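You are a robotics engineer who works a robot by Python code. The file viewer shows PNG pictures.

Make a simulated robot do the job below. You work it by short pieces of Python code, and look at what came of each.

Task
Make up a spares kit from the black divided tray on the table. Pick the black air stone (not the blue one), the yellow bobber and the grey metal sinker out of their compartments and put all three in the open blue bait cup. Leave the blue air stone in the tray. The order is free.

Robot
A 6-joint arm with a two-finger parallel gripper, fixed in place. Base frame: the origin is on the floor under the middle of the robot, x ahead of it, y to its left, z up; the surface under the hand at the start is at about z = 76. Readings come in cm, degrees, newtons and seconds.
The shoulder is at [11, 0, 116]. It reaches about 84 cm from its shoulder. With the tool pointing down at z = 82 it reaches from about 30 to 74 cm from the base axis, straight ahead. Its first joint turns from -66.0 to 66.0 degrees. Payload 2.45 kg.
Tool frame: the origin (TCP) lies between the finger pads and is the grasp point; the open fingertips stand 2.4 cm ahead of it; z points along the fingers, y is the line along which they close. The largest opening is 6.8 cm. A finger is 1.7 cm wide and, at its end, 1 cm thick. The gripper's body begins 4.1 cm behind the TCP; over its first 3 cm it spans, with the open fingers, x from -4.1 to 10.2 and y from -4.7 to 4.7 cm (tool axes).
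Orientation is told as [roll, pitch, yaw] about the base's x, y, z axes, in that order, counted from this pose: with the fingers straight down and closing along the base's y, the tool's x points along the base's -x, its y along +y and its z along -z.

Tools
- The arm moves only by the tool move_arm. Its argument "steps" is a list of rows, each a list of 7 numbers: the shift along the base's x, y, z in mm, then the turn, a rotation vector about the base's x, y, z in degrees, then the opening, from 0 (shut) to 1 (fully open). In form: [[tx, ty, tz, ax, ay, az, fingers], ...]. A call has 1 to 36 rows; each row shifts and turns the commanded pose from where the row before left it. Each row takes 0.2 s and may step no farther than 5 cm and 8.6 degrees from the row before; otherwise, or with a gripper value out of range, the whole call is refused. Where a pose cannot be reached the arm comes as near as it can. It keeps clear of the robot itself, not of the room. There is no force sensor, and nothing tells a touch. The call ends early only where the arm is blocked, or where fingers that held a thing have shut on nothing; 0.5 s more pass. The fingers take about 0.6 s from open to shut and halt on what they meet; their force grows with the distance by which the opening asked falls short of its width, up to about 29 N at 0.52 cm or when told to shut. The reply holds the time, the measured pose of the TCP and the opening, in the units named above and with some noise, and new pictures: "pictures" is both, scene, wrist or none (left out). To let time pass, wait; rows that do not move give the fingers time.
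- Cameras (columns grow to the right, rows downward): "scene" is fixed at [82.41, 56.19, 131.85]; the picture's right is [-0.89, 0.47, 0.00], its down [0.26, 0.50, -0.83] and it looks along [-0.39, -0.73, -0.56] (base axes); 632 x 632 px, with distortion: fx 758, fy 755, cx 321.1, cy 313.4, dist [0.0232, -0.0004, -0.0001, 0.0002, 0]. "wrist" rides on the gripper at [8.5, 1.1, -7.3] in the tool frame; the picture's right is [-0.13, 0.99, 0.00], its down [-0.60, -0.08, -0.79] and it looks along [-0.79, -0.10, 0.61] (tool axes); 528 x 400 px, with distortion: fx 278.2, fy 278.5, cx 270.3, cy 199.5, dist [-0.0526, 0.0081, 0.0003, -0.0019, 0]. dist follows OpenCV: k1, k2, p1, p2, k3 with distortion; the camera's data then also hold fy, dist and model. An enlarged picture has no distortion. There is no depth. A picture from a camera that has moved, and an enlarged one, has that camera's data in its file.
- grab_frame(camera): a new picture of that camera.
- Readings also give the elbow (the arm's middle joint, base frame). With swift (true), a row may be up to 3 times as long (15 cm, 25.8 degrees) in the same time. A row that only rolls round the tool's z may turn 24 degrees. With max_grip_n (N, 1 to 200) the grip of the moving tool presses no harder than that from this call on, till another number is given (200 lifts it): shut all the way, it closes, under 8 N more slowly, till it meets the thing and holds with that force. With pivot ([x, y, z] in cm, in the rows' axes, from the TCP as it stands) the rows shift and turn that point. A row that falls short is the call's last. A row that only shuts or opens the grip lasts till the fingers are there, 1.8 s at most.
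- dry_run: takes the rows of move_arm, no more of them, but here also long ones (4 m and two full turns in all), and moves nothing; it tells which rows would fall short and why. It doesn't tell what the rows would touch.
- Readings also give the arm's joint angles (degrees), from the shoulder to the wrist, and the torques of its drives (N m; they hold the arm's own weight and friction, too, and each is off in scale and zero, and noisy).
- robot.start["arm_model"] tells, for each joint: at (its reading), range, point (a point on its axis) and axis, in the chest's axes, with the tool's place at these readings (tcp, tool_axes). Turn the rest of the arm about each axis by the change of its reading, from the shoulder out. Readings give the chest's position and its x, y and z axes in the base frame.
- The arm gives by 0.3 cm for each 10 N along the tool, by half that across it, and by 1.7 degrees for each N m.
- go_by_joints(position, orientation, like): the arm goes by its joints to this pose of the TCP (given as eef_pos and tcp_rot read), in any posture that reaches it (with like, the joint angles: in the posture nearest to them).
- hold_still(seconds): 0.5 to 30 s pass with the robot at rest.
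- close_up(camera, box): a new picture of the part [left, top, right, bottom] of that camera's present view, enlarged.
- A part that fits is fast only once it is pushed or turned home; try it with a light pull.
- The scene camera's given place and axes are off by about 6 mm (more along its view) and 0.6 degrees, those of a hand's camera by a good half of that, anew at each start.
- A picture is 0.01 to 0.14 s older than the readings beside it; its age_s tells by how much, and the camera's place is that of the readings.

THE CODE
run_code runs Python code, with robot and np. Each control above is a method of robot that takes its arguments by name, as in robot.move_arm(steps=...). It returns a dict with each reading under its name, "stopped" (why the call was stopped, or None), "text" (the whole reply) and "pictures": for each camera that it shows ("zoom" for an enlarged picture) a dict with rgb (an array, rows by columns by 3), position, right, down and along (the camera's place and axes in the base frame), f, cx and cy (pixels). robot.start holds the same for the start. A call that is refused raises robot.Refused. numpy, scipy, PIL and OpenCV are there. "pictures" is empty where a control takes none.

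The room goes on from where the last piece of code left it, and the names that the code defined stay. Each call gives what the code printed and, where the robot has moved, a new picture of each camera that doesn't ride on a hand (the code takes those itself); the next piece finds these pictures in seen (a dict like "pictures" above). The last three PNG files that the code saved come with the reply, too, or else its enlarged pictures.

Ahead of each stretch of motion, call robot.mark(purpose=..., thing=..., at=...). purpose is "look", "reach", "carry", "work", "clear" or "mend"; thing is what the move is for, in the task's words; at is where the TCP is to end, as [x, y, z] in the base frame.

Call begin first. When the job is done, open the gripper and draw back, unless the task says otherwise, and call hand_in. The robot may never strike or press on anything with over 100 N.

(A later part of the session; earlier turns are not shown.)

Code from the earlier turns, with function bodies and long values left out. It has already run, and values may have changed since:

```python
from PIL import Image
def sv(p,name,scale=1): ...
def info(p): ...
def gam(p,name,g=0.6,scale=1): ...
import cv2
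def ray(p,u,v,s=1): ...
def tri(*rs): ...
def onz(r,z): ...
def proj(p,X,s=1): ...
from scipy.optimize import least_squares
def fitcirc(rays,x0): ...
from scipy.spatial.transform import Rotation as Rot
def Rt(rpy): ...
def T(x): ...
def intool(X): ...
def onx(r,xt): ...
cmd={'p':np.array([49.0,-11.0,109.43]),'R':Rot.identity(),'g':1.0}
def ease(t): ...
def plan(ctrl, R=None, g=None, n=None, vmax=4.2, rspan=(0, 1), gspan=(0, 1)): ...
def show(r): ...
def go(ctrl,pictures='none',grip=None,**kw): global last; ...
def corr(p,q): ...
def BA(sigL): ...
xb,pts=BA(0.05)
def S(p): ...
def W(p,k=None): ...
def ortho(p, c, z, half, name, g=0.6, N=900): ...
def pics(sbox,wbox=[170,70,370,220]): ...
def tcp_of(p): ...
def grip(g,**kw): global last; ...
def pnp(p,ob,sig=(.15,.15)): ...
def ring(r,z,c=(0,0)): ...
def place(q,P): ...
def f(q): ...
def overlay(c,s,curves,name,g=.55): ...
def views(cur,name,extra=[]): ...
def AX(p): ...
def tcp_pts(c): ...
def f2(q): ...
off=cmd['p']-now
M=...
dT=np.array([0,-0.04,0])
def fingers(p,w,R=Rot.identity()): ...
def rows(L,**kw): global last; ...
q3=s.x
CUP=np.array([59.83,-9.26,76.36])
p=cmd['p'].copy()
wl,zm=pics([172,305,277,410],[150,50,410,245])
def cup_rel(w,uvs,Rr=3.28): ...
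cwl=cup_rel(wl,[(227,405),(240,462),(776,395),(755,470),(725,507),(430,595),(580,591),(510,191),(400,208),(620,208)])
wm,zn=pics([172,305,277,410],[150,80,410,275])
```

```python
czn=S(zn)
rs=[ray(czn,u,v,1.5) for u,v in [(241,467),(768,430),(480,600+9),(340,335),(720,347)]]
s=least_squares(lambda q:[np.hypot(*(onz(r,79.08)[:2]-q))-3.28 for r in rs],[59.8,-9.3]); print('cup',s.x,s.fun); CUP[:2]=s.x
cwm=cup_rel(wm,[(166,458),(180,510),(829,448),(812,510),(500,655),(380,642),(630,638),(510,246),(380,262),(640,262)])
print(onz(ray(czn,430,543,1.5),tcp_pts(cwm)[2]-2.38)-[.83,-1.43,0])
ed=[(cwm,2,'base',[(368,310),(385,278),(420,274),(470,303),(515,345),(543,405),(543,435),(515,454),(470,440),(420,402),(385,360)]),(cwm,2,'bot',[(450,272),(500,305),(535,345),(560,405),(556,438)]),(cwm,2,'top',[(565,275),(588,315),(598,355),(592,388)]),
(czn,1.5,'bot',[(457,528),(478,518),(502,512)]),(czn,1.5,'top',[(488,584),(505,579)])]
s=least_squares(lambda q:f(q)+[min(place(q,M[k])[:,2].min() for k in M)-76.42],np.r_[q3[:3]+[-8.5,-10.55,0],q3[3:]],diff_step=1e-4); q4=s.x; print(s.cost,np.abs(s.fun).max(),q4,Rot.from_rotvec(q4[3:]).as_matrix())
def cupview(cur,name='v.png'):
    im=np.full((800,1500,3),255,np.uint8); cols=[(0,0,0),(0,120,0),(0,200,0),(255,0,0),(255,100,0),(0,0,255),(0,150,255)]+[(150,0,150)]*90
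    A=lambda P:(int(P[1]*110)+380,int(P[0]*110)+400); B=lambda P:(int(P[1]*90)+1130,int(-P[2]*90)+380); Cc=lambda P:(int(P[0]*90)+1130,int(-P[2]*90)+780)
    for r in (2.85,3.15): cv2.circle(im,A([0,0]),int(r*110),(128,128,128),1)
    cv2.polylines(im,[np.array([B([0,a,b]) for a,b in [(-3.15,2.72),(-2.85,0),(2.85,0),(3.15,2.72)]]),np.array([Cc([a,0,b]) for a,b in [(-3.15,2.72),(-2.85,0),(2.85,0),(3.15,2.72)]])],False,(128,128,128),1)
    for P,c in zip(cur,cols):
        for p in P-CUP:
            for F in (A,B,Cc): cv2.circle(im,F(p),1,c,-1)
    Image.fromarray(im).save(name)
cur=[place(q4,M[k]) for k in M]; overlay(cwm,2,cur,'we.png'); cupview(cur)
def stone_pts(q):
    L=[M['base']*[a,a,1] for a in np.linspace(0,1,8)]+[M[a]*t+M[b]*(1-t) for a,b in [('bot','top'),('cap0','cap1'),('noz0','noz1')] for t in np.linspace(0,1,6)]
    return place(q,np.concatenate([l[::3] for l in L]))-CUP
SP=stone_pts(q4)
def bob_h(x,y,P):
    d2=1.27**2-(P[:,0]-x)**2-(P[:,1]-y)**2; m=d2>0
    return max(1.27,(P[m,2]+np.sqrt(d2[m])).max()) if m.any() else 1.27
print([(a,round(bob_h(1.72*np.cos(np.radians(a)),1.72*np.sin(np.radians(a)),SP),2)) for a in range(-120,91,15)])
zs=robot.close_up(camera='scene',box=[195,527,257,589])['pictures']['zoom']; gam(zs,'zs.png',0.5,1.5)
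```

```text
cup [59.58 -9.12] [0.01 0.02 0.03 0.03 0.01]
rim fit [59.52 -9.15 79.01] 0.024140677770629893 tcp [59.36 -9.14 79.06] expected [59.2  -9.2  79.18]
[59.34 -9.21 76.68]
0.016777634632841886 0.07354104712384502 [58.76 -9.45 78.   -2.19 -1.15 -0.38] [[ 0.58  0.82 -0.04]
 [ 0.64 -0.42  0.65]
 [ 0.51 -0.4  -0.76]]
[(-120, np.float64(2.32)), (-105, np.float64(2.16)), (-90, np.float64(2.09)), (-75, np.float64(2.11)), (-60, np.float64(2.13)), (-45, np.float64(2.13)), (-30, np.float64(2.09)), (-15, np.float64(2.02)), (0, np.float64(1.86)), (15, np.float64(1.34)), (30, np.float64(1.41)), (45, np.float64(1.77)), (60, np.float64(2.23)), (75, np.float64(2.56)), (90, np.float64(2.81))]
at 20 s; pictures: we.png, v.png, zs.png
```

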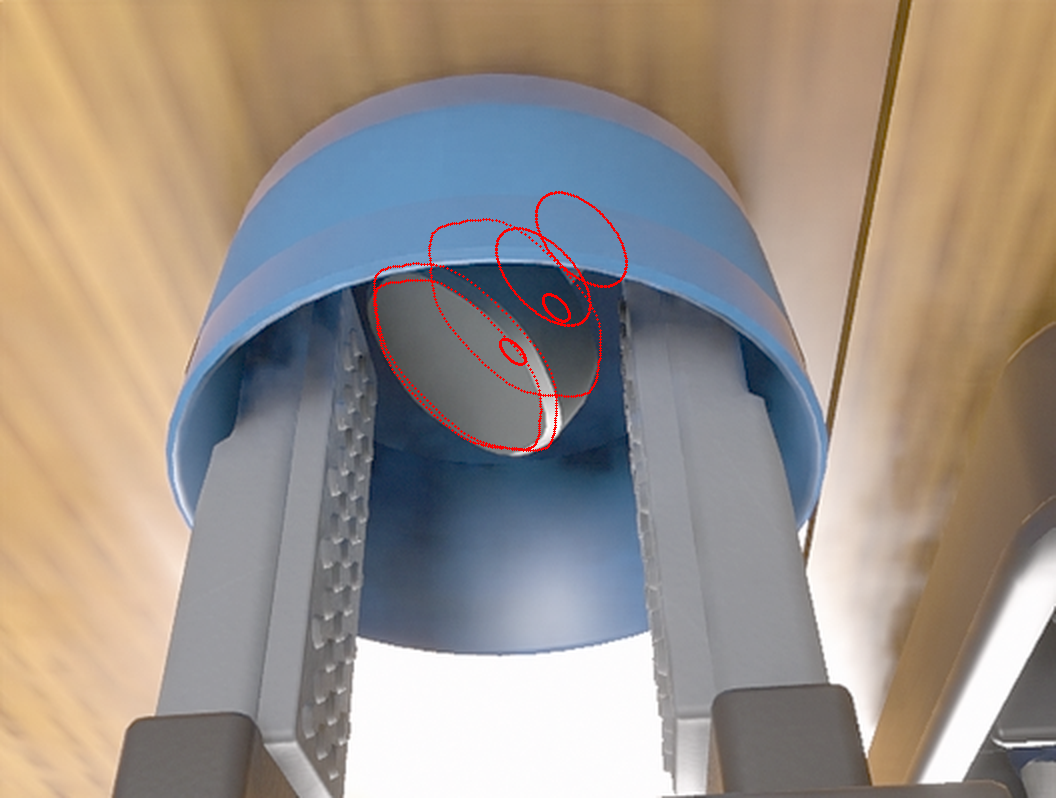

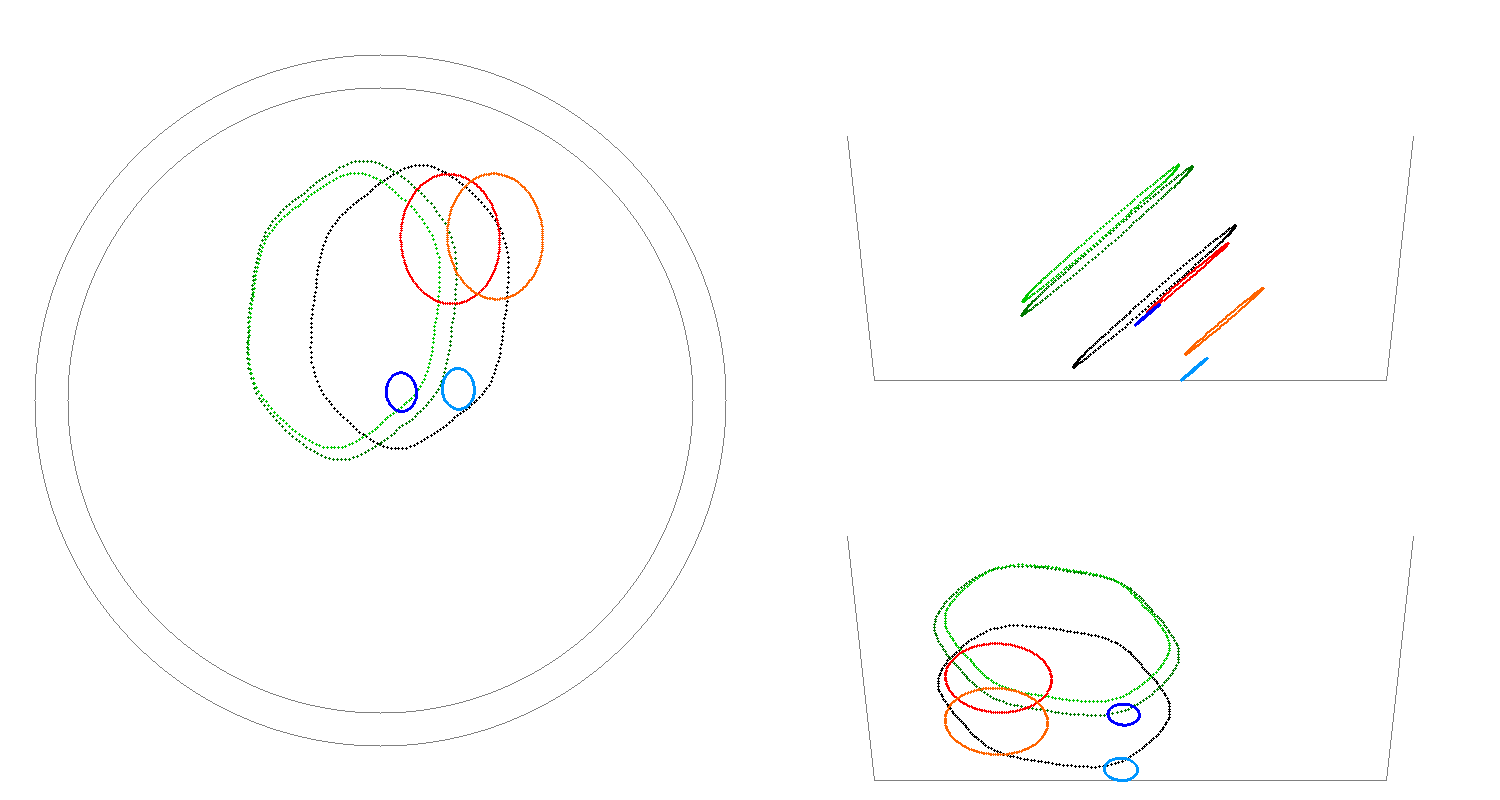

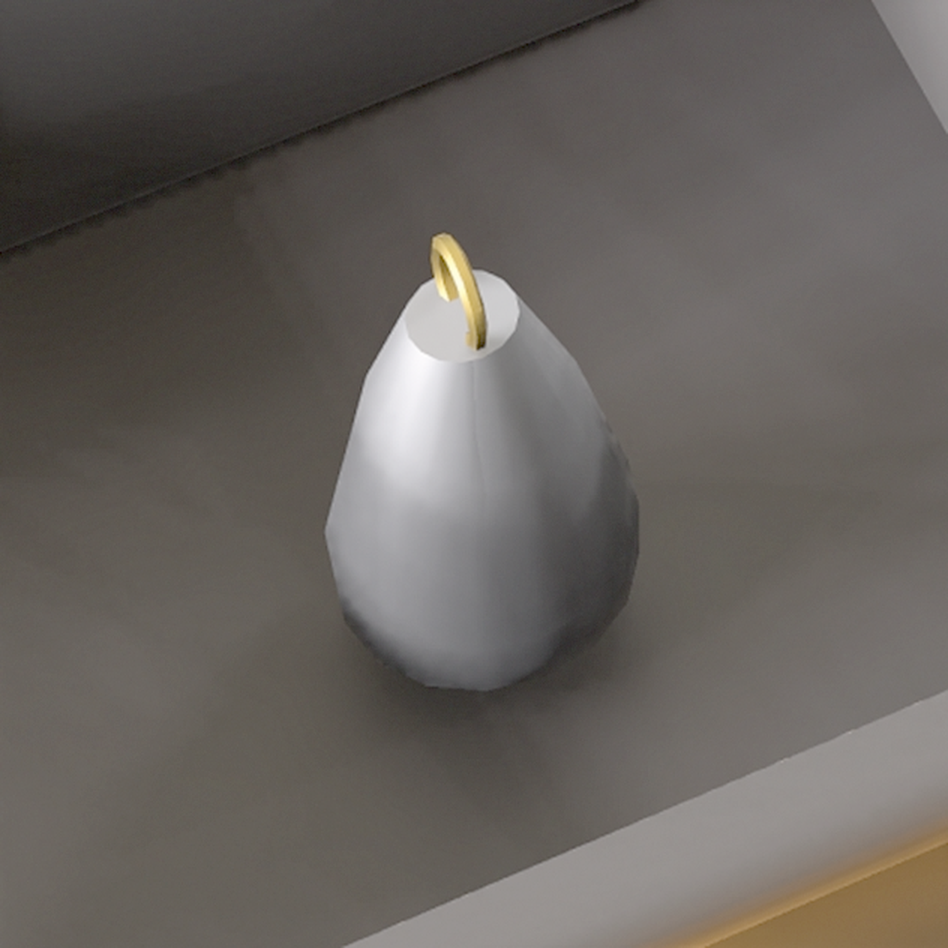

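```python
sz=[0,.2,.5,1.0,1.7,2.5]; sr=[.55,.78,.88,.8,.62,.32]
def sink_pts(x,y,z=0):
    L=[ring(np.interp(h,sz,sr),h+z,(x,y))[::6] for h in np.linspace(0,2.5,14)]+[ring(.2,2.9+z,(x,y))[::6]]
    return np.concatenate(L)
def tip_h(fx,fy,psi,hw,P,mg=.08,Reff=2.66):
    c,s_=np.cos(np.radians(psi)),np.sin(np.radians(psi))
    a=(P[:,0]-fx)*c+(P[:,1]-fy)*s_; b=-(P[:,0]-fx)*s_+(P[:,1]-fy)*c
    m=(np.abs(a)<.85+mg)&(np.abs(b)>hw-mg)&(np.abs(b)<hw+1.18+mg)
    h=P[m,2].max()+mg if m.any() else 0
    R=max(np.hypot(fx+i*.85*c-j*(hw+1.18)*s_,fy+i*.85*s_+j*(hw+1.18)*c) for i in(-1,1) for j in(-1,1))
    return max(h,min((R-Reff)/.11,2.82))
res=[]
for rad in np.arange(1.1,1.9,.05):
  for ang in range(-70,71,5):
    x,y=rad*np.cos(np.radians(ang)),rad*np.sin(np.radians(ang))
    gap=np.hypot(SP[:,0]-x,SP[:,1]-y).min()-.88
    if gap<-0.05: continue
    h,psi=min((tip_h(x-.3*np.cos(np.radians(p)),y-.3*np.sin(np.radians(p)),p,.85,SP),p) for p in range(ang-15,ang+16,5))
    A=np.concatenate([SP,sink_pts(x,y)])
    hb,ab=min((bob_h(1.72*np.cos(np.radians(a)),1.72*np.sin(np.radians(a)),A),a) for a in range(-100,80,5))
    res.append((round(h+2*hb,2),round(rad,2),ang,psi,round(h,2),round(hb,2),ab,round(gap,2)))
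for r in sorted(res)[:14]: print([float(v) for v in r])
```

```text
[5.43, 1.7, -60.0, -75.0, 2.82, 1.31, 20.0, -0.04]
[5.43, 1.7, -55.0, -70.0, 2.82, 1.31, 20.0, -0.0]
[5.43, 1.75, -65.0, -80.0, 2.82, 1.31, 20.0, -0.04]
[5.43, 1.75, -60.0, -75.0, 2.82, 1.31, 20.0, 0.01]
[5.43, 1.75, -55.0, -70.0, 2.82, 1.31, 20.0, 0.05]
[5.43, 1.8, -70.0, -85.0, 2.82, 1.31, 20.0, -0.04]
[5.43, 1.8, -65.0, -80.0, 2.82, 1.31, 20.0, 0.01]
[5.43, 1.8, -60.0, -75.0, 2.82, 1.31, 20.0, 0.05]
[5.43, 1.8, -55.0, -70.0, 2.82, 1.31, 20.0, 0.09]
[5.43, 1.85, -70.0, -85.0, 2.82, 1.31, 20.0, 0.01]
[5.43, 1.85, -65.0, -80.0, 2.82, 1.31, 20.0, 0.06]
[5.43, 1.85, -60.0, -75.0, 2.82, 1.31, 20.0, 0.1]
[5.43, 1.85, -55.0, -70.0, 2.82, 1.31, 20.0, 0.14]
[5.43, 1.85, -50.0, -65.0, 2.82, 1.31, 20.0, 0.17]
at 20 s; pictures: none, as the robot has not moved
```

```python
res=[]
for rad in np.arange(1.0,1.9,.05):
  for ang in range(-70,71,5):
    x,y=rad*np.cos(np.radians(ang)),rad*np.sin(np.radians(ang))
    gap=np.hypot(SP[:,0]-x,SP[:,1]-y).min()-.88
    if gap<-0.3: continue
    h,psi=min((tip_h(x-.3*np.cos(np.radians(p)),y-.3*np.sin(np.radians(p)),p,.85,SP),p) for p in range(ang-15,ang+16,5))
    A=np.concatenate([SP,sink_pts(x,y)])
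    hb,ab=min((bob_h(1.72*np.cos(np.radians(a)),1.72*np.sin(np.radians(a)),A),a) for a in range(-130,80,5))
    res.append((round(h,2),round(hb,2),round(rad,2),ang,psi,ab,round(gap,2)))
bh=9
for r in sorted(res):
    if r[1]<bh: bh=r[1]; print([float(v) for v in r])
```

```text
[1.2, 2.09, 1.25, -20.0, -15.0, 55.0, -0.24]
[1.23, 2.0, 1.25, -25.0, -20.0, 50.0, -0.28]
[1.27, 1.84, 1.35, -30.0, -30.0, 45.0, -0.2]
[1.33, 1.52, 1.35, -45.0, -45.0, 35.0, -0.29]
[1.43, 1.34, 1.4, -55.0, -55.0, 25.0, -0.29]
[1.72, 1.31, 1.45, -60.0, -60.0, 20.0, -0.28]
at 20 s; pictures: none, as the robot has not moved
```

```python
off=off+[-0.03,0,0.1]
p=cmd['p'].copy()
rw,P,R,g=plan([[p[0]+.05,p[1],81.6],[p[0]+.05,p[1],86],np.array([69.54,15.6,87])+off,np.array([69.54,15.6,82.8])+off],g=0.5,gspan=(.4,.5),n=13)
rows(rw[:3]); 
robot.mark(purpose='reach',thing='grey metal sinker',at=[69.5,15.6,78.9])
r13=rows(rw[3:])
wn,zo=pics([172,305,277,410],[170,60,370,210])
zp=robot.close_up(camera='scene',box=[175,480,280,585])['pictures']['zoom']; gam(zp,'zp.png',0.6,1.5)
```

```text
{'stopped': None, 'time': 20.5, 'eef_pos': [59.48, -9.08, 83.56], 'tcp_rot': [-0.1, -0.2, 0.1], 'width': 2.86, 'joint torques': [-0.03, -11.18, 0.11, -3.0, 0.03, 0.08, 0.04]}
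{'stopped': None, 'time': 23.0, 'eef_pos': [69.43, 15.55, 82.58], 'tcp_rot': [-0.2, -0.2, 0.0], 'width': 3.06, 'joint torques': [0.45, -14.13, 0.17, -3.8, 0.07, -0.07, 0.0]}
at 23 s; pictures: scene, w.png, s.png, zp.png
```

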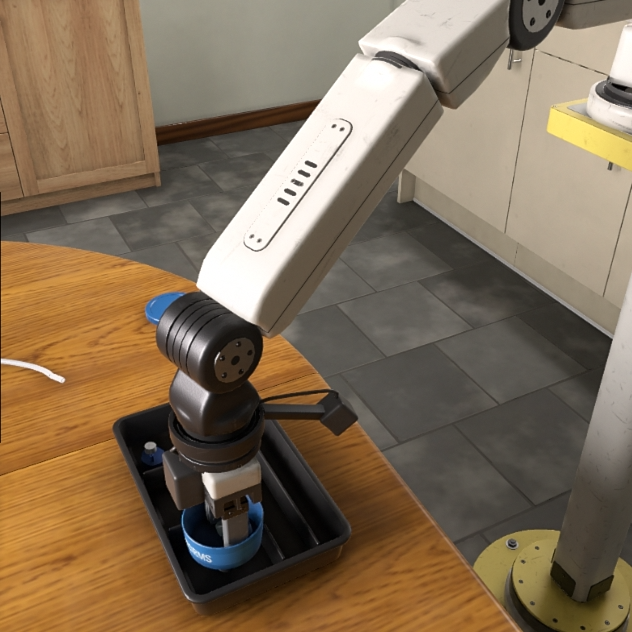

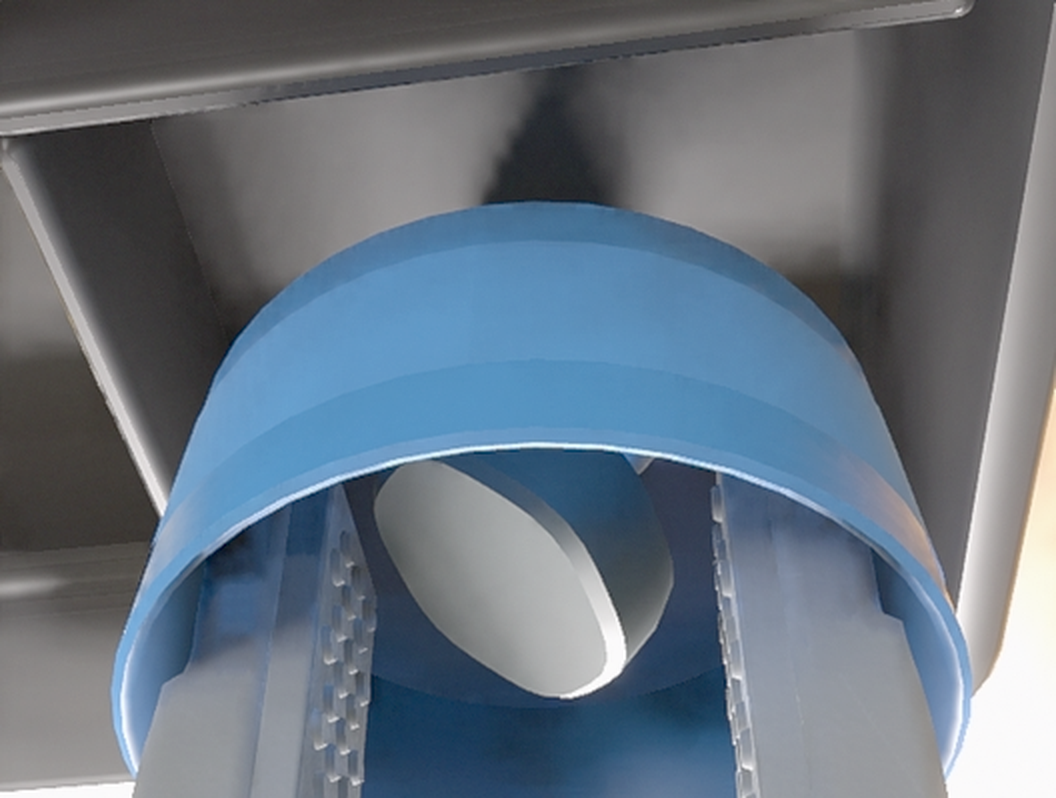

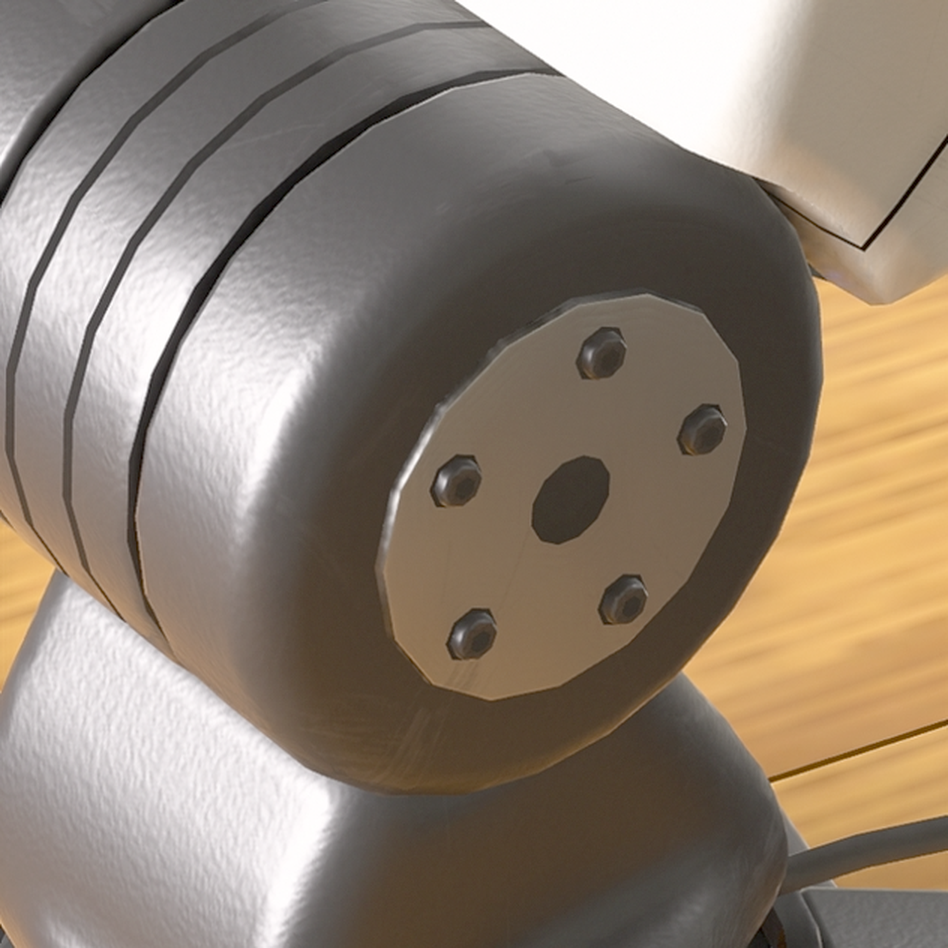

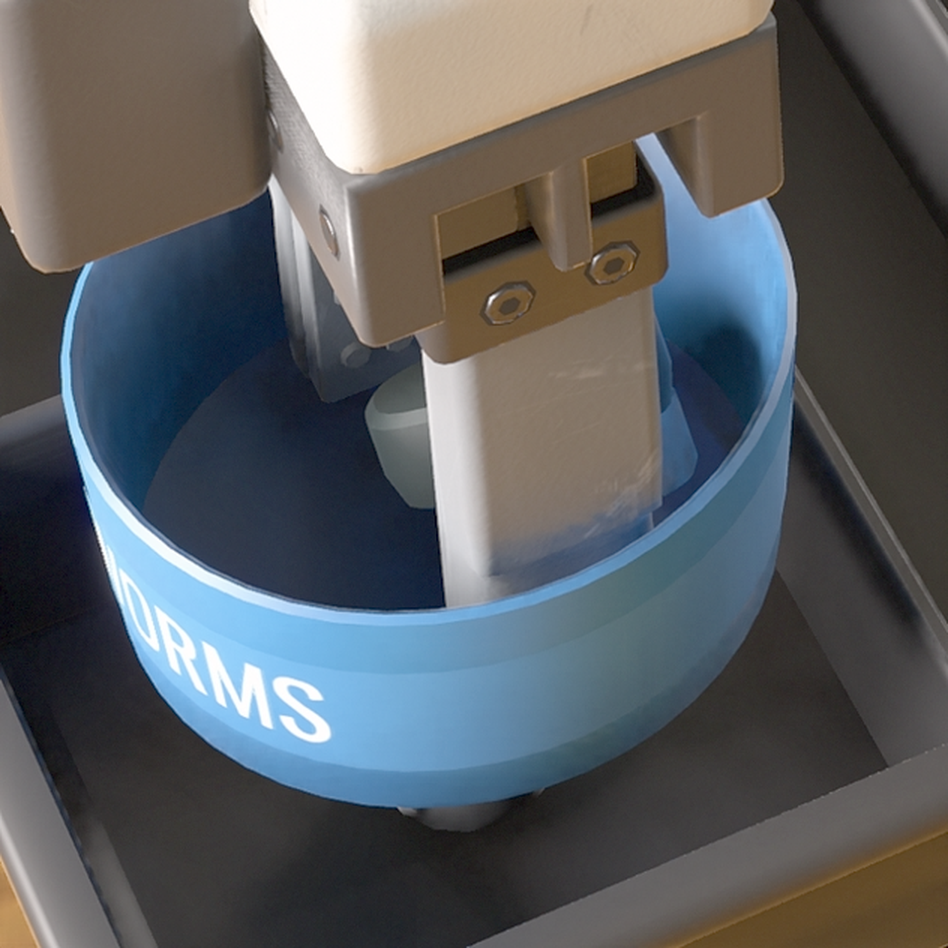

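```python
def rim_vs_tcp(w,uvs):
    c=W(w); rs=[ray(c,u,v,2) for u,v in uvs]
    s=least_squares(lambda q:[np.hypot(*(onz(r,q[2])[:2]-q[:2]))-3.28 for r in rs],tcp_pts(c))
    return s.x-tcp_pts(c),np.abs(s.fun).max()
wo=robot.close_up(camera='wrist',box=[150,80,410,275])['pictures']['zoom']; gam(wo,'w.png',0.6,2)
print(rim_vs_tcp(wm,[(166,458),(180,510),(829,448),(812,510),(500,655),(380,642),(630,638),(510,246),(380,262),(640,262)]))
rs=[ray(S(zp),u,v,1.5) for u,v in [(61,365),(797,315),(400,622),(190,570),(690,510),(78,272),(770,205)]]
s=least_squares(lambda q:[np.hypot(*(onz(r,q[2])[:2]-q[:2]))-3.28 for r in rs],[69.8,15.6,82.7]); print(s.x,s.fun,cmd['p']-off,cmd['p'],p)
```

```text
(array([0.22, 0.02, 0.02]), np.float64(0.02414067588200952))
[69.79 15.7  82.93] [-0.01  0.02  0.02 -0.   -0.02  0.01 -0.01] [69.54 15.6  82.8 ] [69.44 15.64 82.73] [59.13 -9.16 79.01]
at 23 s; pictures: w.png
```

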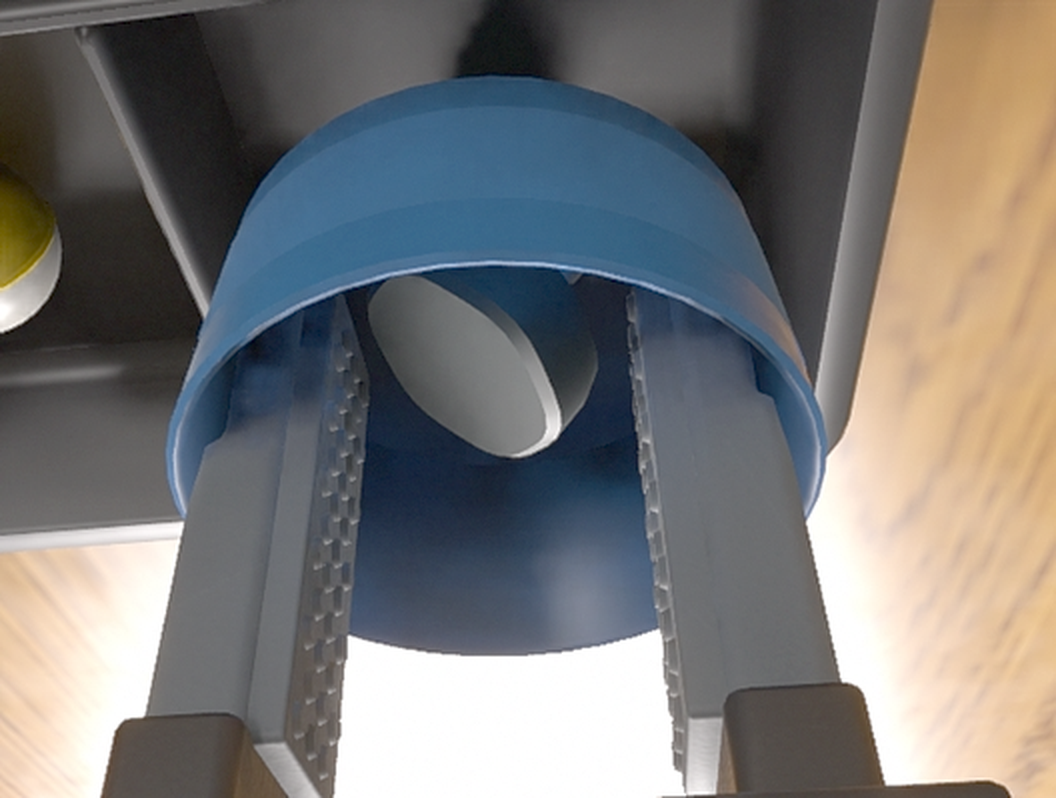

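```python
home=p+[0.25,-0.14,0.0]
robot.mark(purpose='mend',thing='blue bait cup',at=[float(v) for v in home])
q=cmd['p'].copy()
r14=go([[q[0],q[1],85.2],[home[0],home[1],85.2],[home[0],home[1],82.4],home],n=16)
r15=rows([[0,0,0,0,0,0,.392],[2.0,0,0,0,0,0,.392]])
wp,zq=pics([172,305,277,410],[150,80,410,275])
```

```text
{'stopped': None, 'time': 26.4, 'eef_pos': [59.6, -9.3, 79.05], 'tcp_rot': [-0.1, -0.2, 0.0], 'width': 3.06, 'joint torques': [-0.23, -9.8, 0.1, -2.42, 0.14, -0.26, 0.06]}
{'stopped': None, 'time': 27.4, 'eef_pos': [59.63, -9.3, 78.84], 'tcp_rot': [-0.1, -0.3, 0.0], 'width': 2.56, 'joint torques': [0.33, -11.4, 0.09, -2.74, 0.06, 0.1, 0.01]}
at 27 s; pictures: scene, w.png, s.png
```

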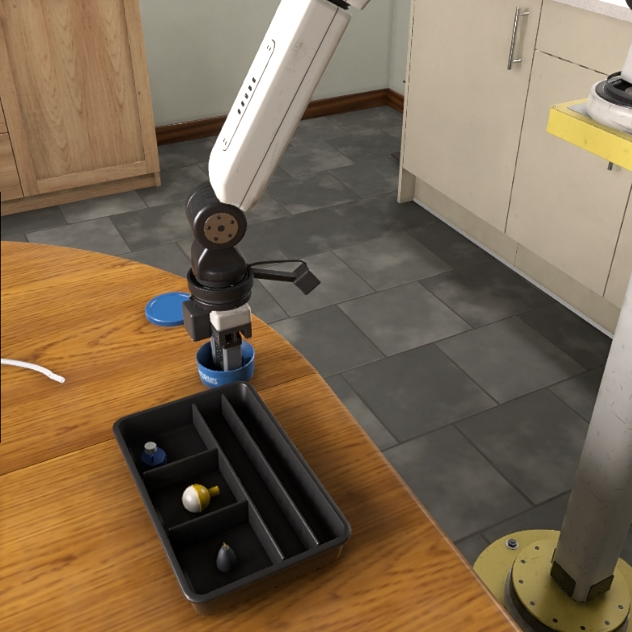

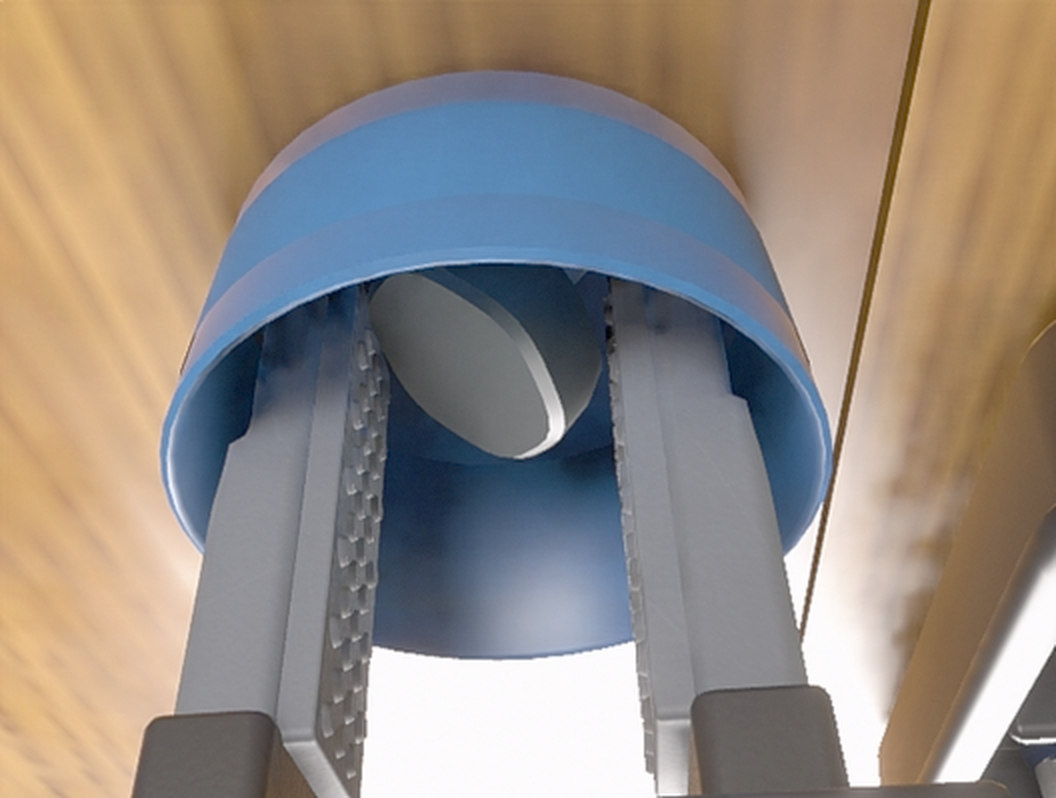

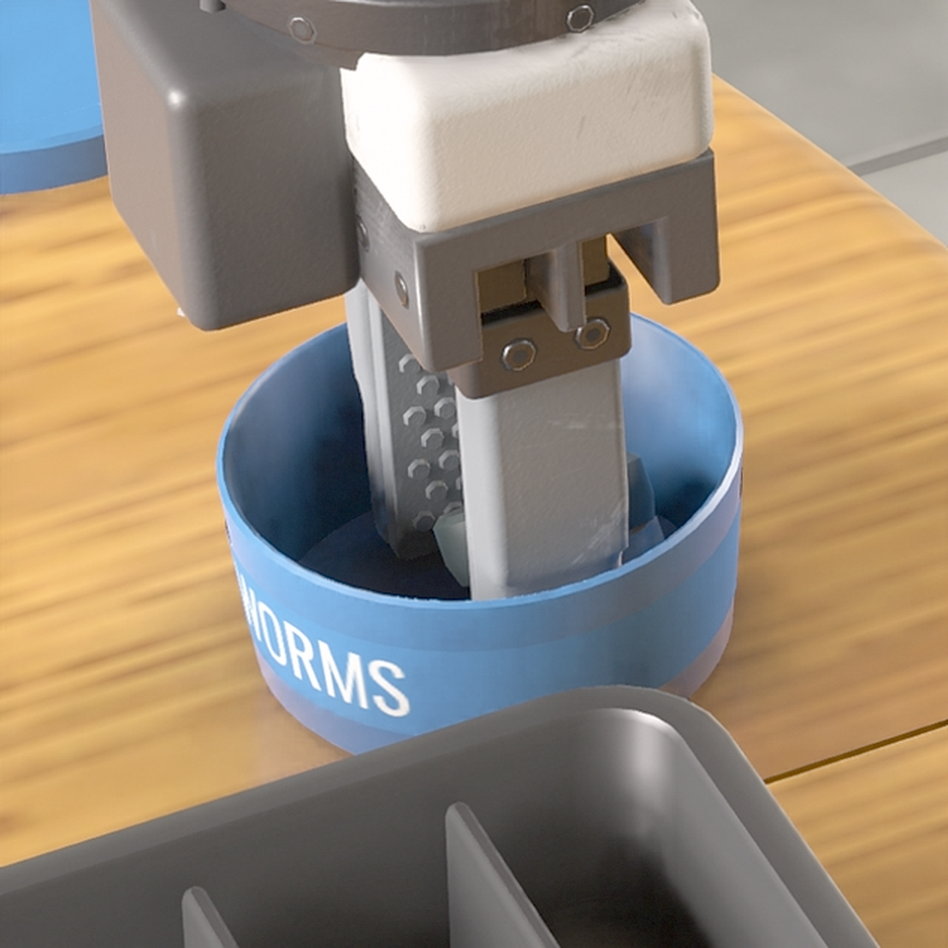

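```python
robot.mark(purpose='clear',thing='black air stone',at=[float(v) for v in cmd['p']+[0,0,3]])
r16=go([cmd['p']+[0.1,-0.03,3.0]],n=5)
wq,zr=pics([172,305,277,410],[150,50,410,245])
```

```text
{'stopped': None, 'time': 28.7, 'eef_pos': [59.8, -9.31, 81.93], 'tcp_rot': [-0.1, -0.2, 0.0], 'width': 2.56, 'joint torques': [0.01, -12.08, 0.08, -2.64, 0.05, 0.11, 0.03]}
at 29 s; pictures: scene, w.png, s.png
```

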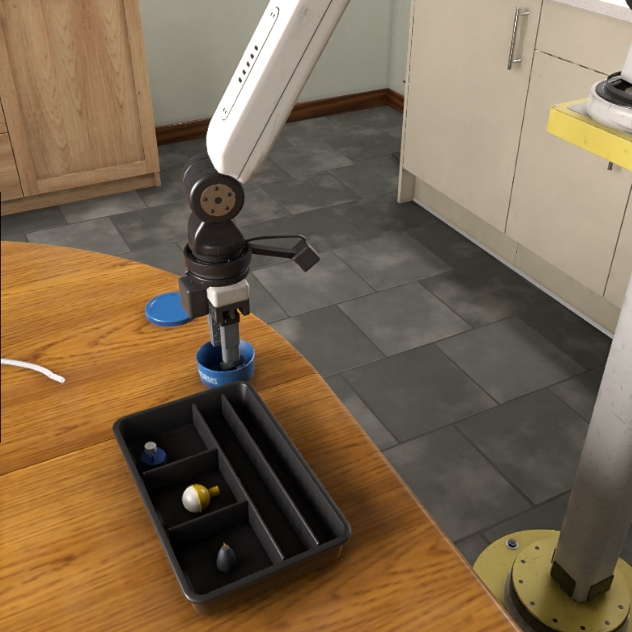

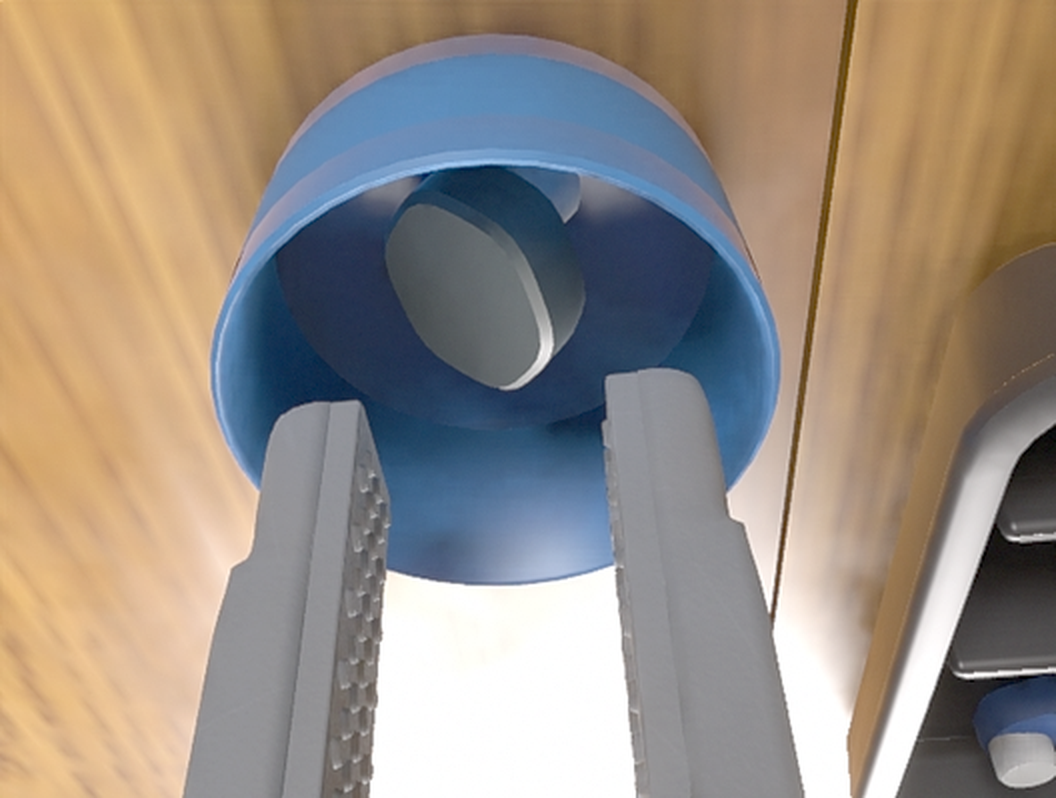

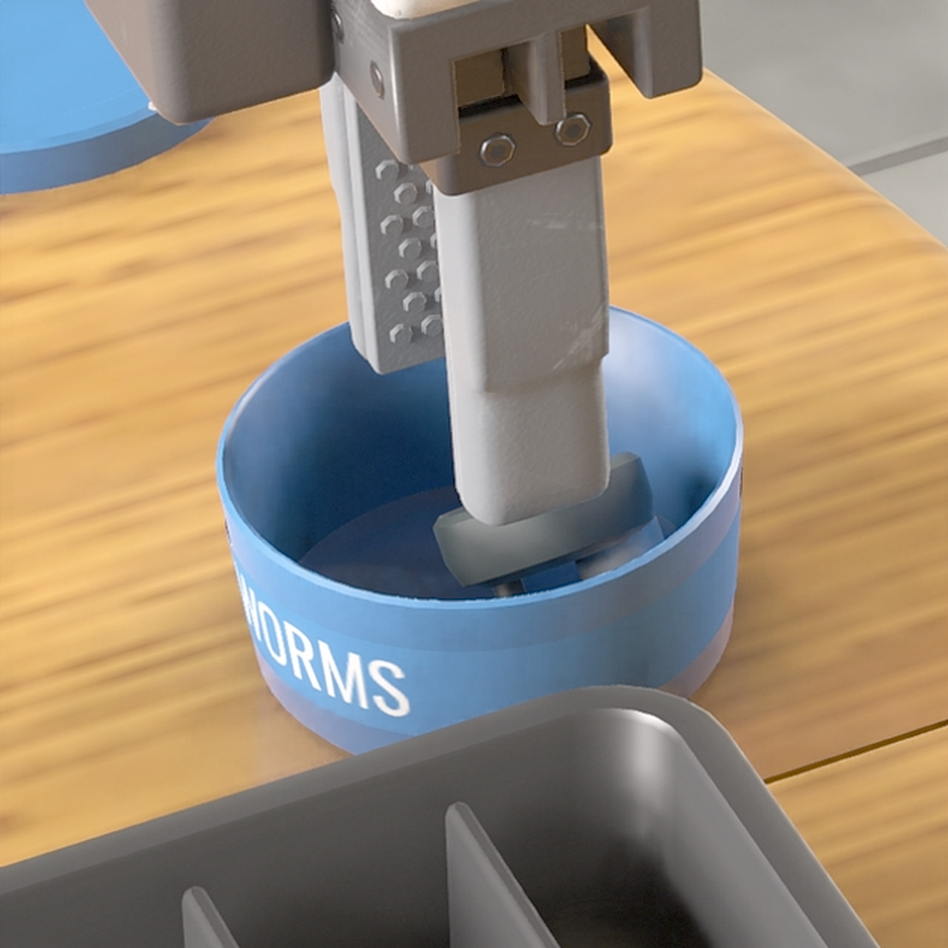

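```python
czr=S(zr)
rs=[ray(czr,u,v,1.5) for u,v in [(216,467),(744,433),(460,610),(320,333),(690,345)]]
s=least_squares(lambda q:[np.hypot(*(onz(r,79.08)[:2]-q))-3.28 for r in rs],[59.8,-9.3]); print('cup',s.x,s.fun); dC=np.r_[s.x-CUP[:2],0]; CUP[:2]=s.x
cwq=cup_rel(wq,[(210,370),(225,438),(781,360),(760,445),(730,490),(500,585),(400,574),(600,568),(500,150),(390,168),(610,167)])
ed=[(cwq,2,'base',[(387,255),(400,215),(425,205),(470,225),(510,270),(535,320),(538,355),(505,387),(460,367),(420,335),(395,295)]),(cwq,2,'bot',[(440,194),(490,220),(525,262),(550,320),(551,355)]),(cwq,2,'top',[(505,170),(550,200),(575,245),(585,295)]),
(czr,1.5,'bot',[(433,530),(455,516),(640,458),(612,467)]),(czr,1.5,'top',[(465,585),(540,565),(600,545),(652,515)])]
s=least_squares(lambda q:f(q)+[min(place(q,M[k])[:,2].min() for k in M)-76.42],np.r_[q4[:3]+dC,q4[3:]],diff_step=1e-4); q5=s.x; print(s.cost,q5-np.r_[CUP,0,0,0],q4-np.r_[CUP-dC,0,0,0]); SP=stone_pts(q5); print(SP.min(0),SP.max(0))
off=cmd['p']-tcp_pts(cwq); print('off',off)
robot.mark(purpose='reach',thing='grey metal sinker',at=[69.5,15.6,78.95])
p=cmd['p'].copy()
r17=go([[p[0],p[1],86],np.array([69.54,15.6,86.5])+off,np.array([69.54,15.6,82.8])+off],g=0.5,gspan=(.3,.4),n=11)
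wn,zo=pics([175,480,280,585],[170,60,370,210])
```

```text
cup [59.87 -9.25] [ 0.01  0.03  0.02  0.03 -0.  ]
rim fit [59.93 -9.3  78.92] 0.033502923159283604 tcp [59.8  -9.28 82.04] expected [59.78 -9.37 82.08]
0.03425120245060223 [-0.79 -0.3   1.64 -2.16 -1.18 -0.41] [-0.82 -0.33  1.64 -2.19 -1.15 -0.38]
[-2.16 -1.15  0.04] [0.57 1.51 2.41]
off [-0.12 -0.05 -0.03]
{'stopped': None, 'time': 31.4, 'eef_pos': [69.56, 15.5, 82.63], 'tcp_rot': [-0.1, 0.0, 0.0], 'width': 3.43, 'joint torques': [0.13, -14.05, 0.11, -3.87, 0.08, -0.05, 0.02]}
at 31 s; pictures: scene, w.png, s.png
```

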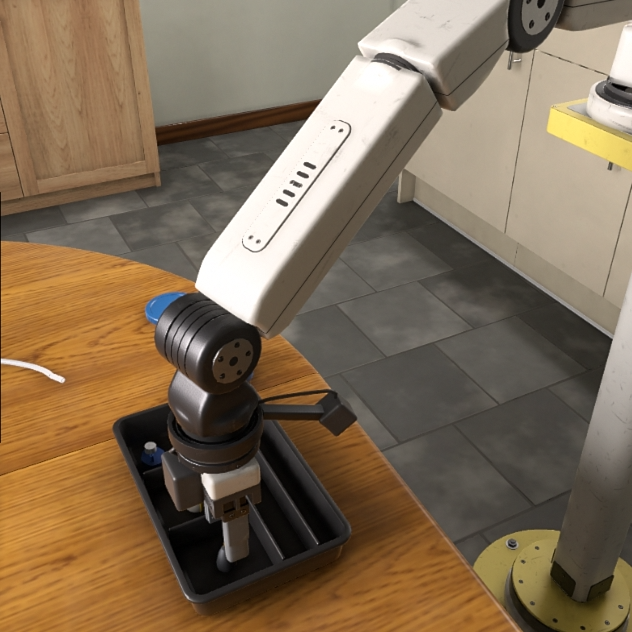

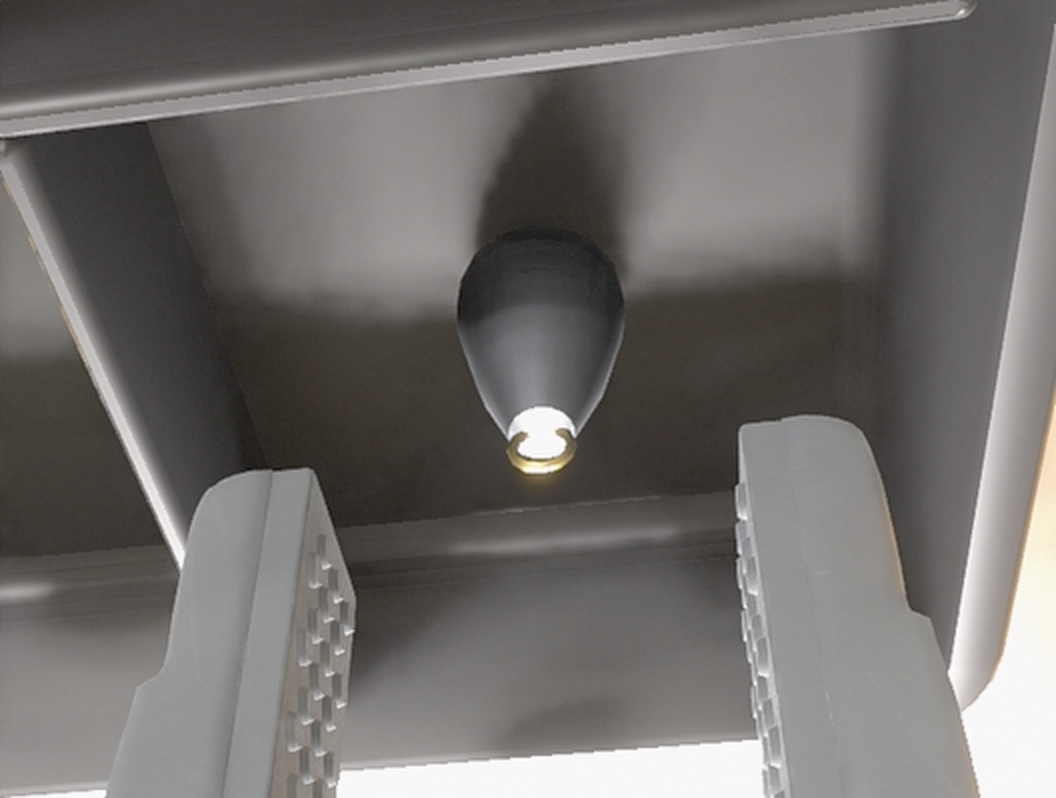

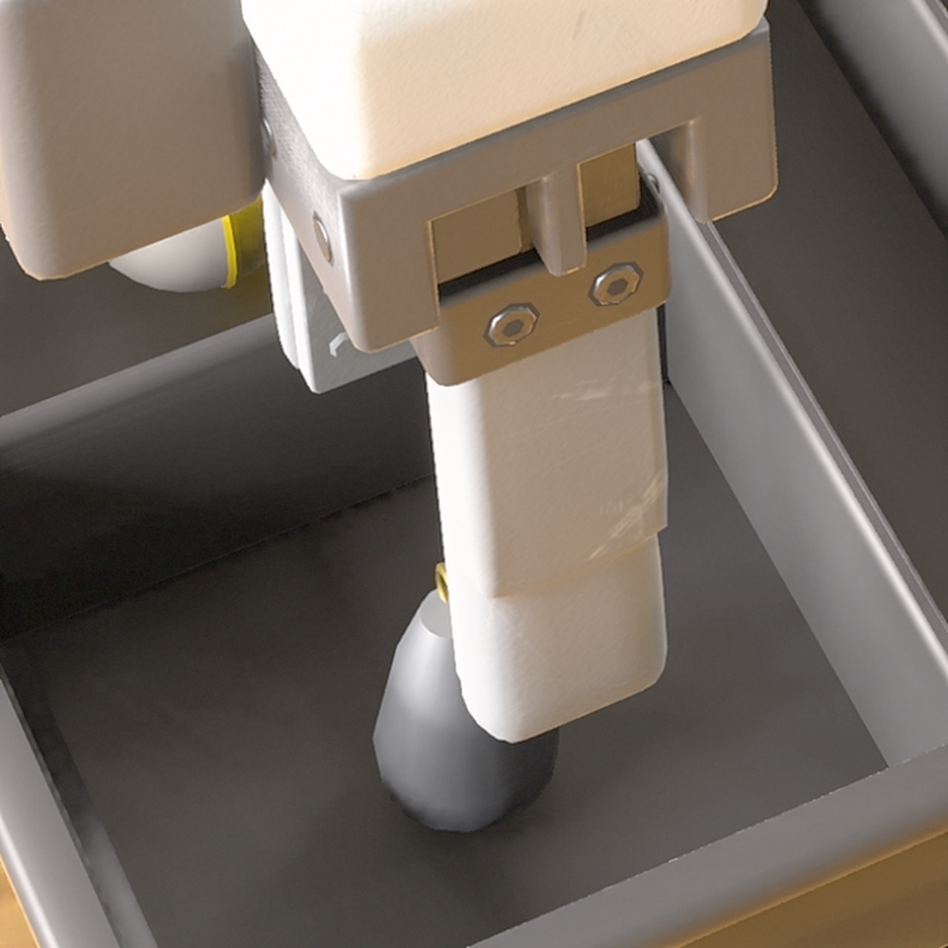

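```python
qn=pnp(wn,[(wn,pts['sink']+dT,(542,433),2),(wn,pts['l1+']+dT,(965,9),2),(wn,pts['d2i']+dT,(2,146),2)],sig=(.2,.1))
cwn=corr(W(wn),qn); now=tcp_pts(cwn); print(now,cmd['p']-off)
print('corner',tri(ray(S(zo),314,394,1.5),ray(cwn,356,595,2)))
print('widest',tri(ray(S(zo),466,742,1.5),ray(cwn,541,310,2)))
```

```text
pnp [ 0.04  0.02 -0.15 -0.02  0.04 -0.08] 6.660976456735272
[69.47 15.59 82.71] [69.54 15.6  82.8 ]
corner (array([70.36, 13.76, 80.22]), [0.03, 0.03])
widest (array([69.79, 15.6 , 76.93]), [0.03, 0.03])
at 31 s; pictures: none, as the robot has not moved
```

```python
off=cmd['p']-np.array([69.5,15.56,82.66])
r18=go([np.array([69.55,15.6,78.96])+off],g=0.4,gspan=(0,.25),n=4)
r19=grip(0,max_grip_n=15)
wr,zs2=pics([175,495,280,600],[170,80,370,230])
```

```text
{'stopped': None, 'time': 32.7, 'eef_pos': [69.52, 15.6, 79.06], 'tcp_rot': [-0.1, 0.1, 0.0], 'width': 2.6, 'joint torques': [0.23, -14.15, 0.04, -3.75, 0.07, -0.04, 0.03]}
{'stopped': None, 'time': 33.7, 'eef_pos': [69.53, 15.6, 79.07], 'tcp_rot': [-0.1, 0.0, 0.0], 'width': 1.65, 'joint torques': [0.08, -13.69, 0.2, -4.01, 0.04, 0.03, 0.04]}
at 34 s; pictures: scene, w.png, s.png
```

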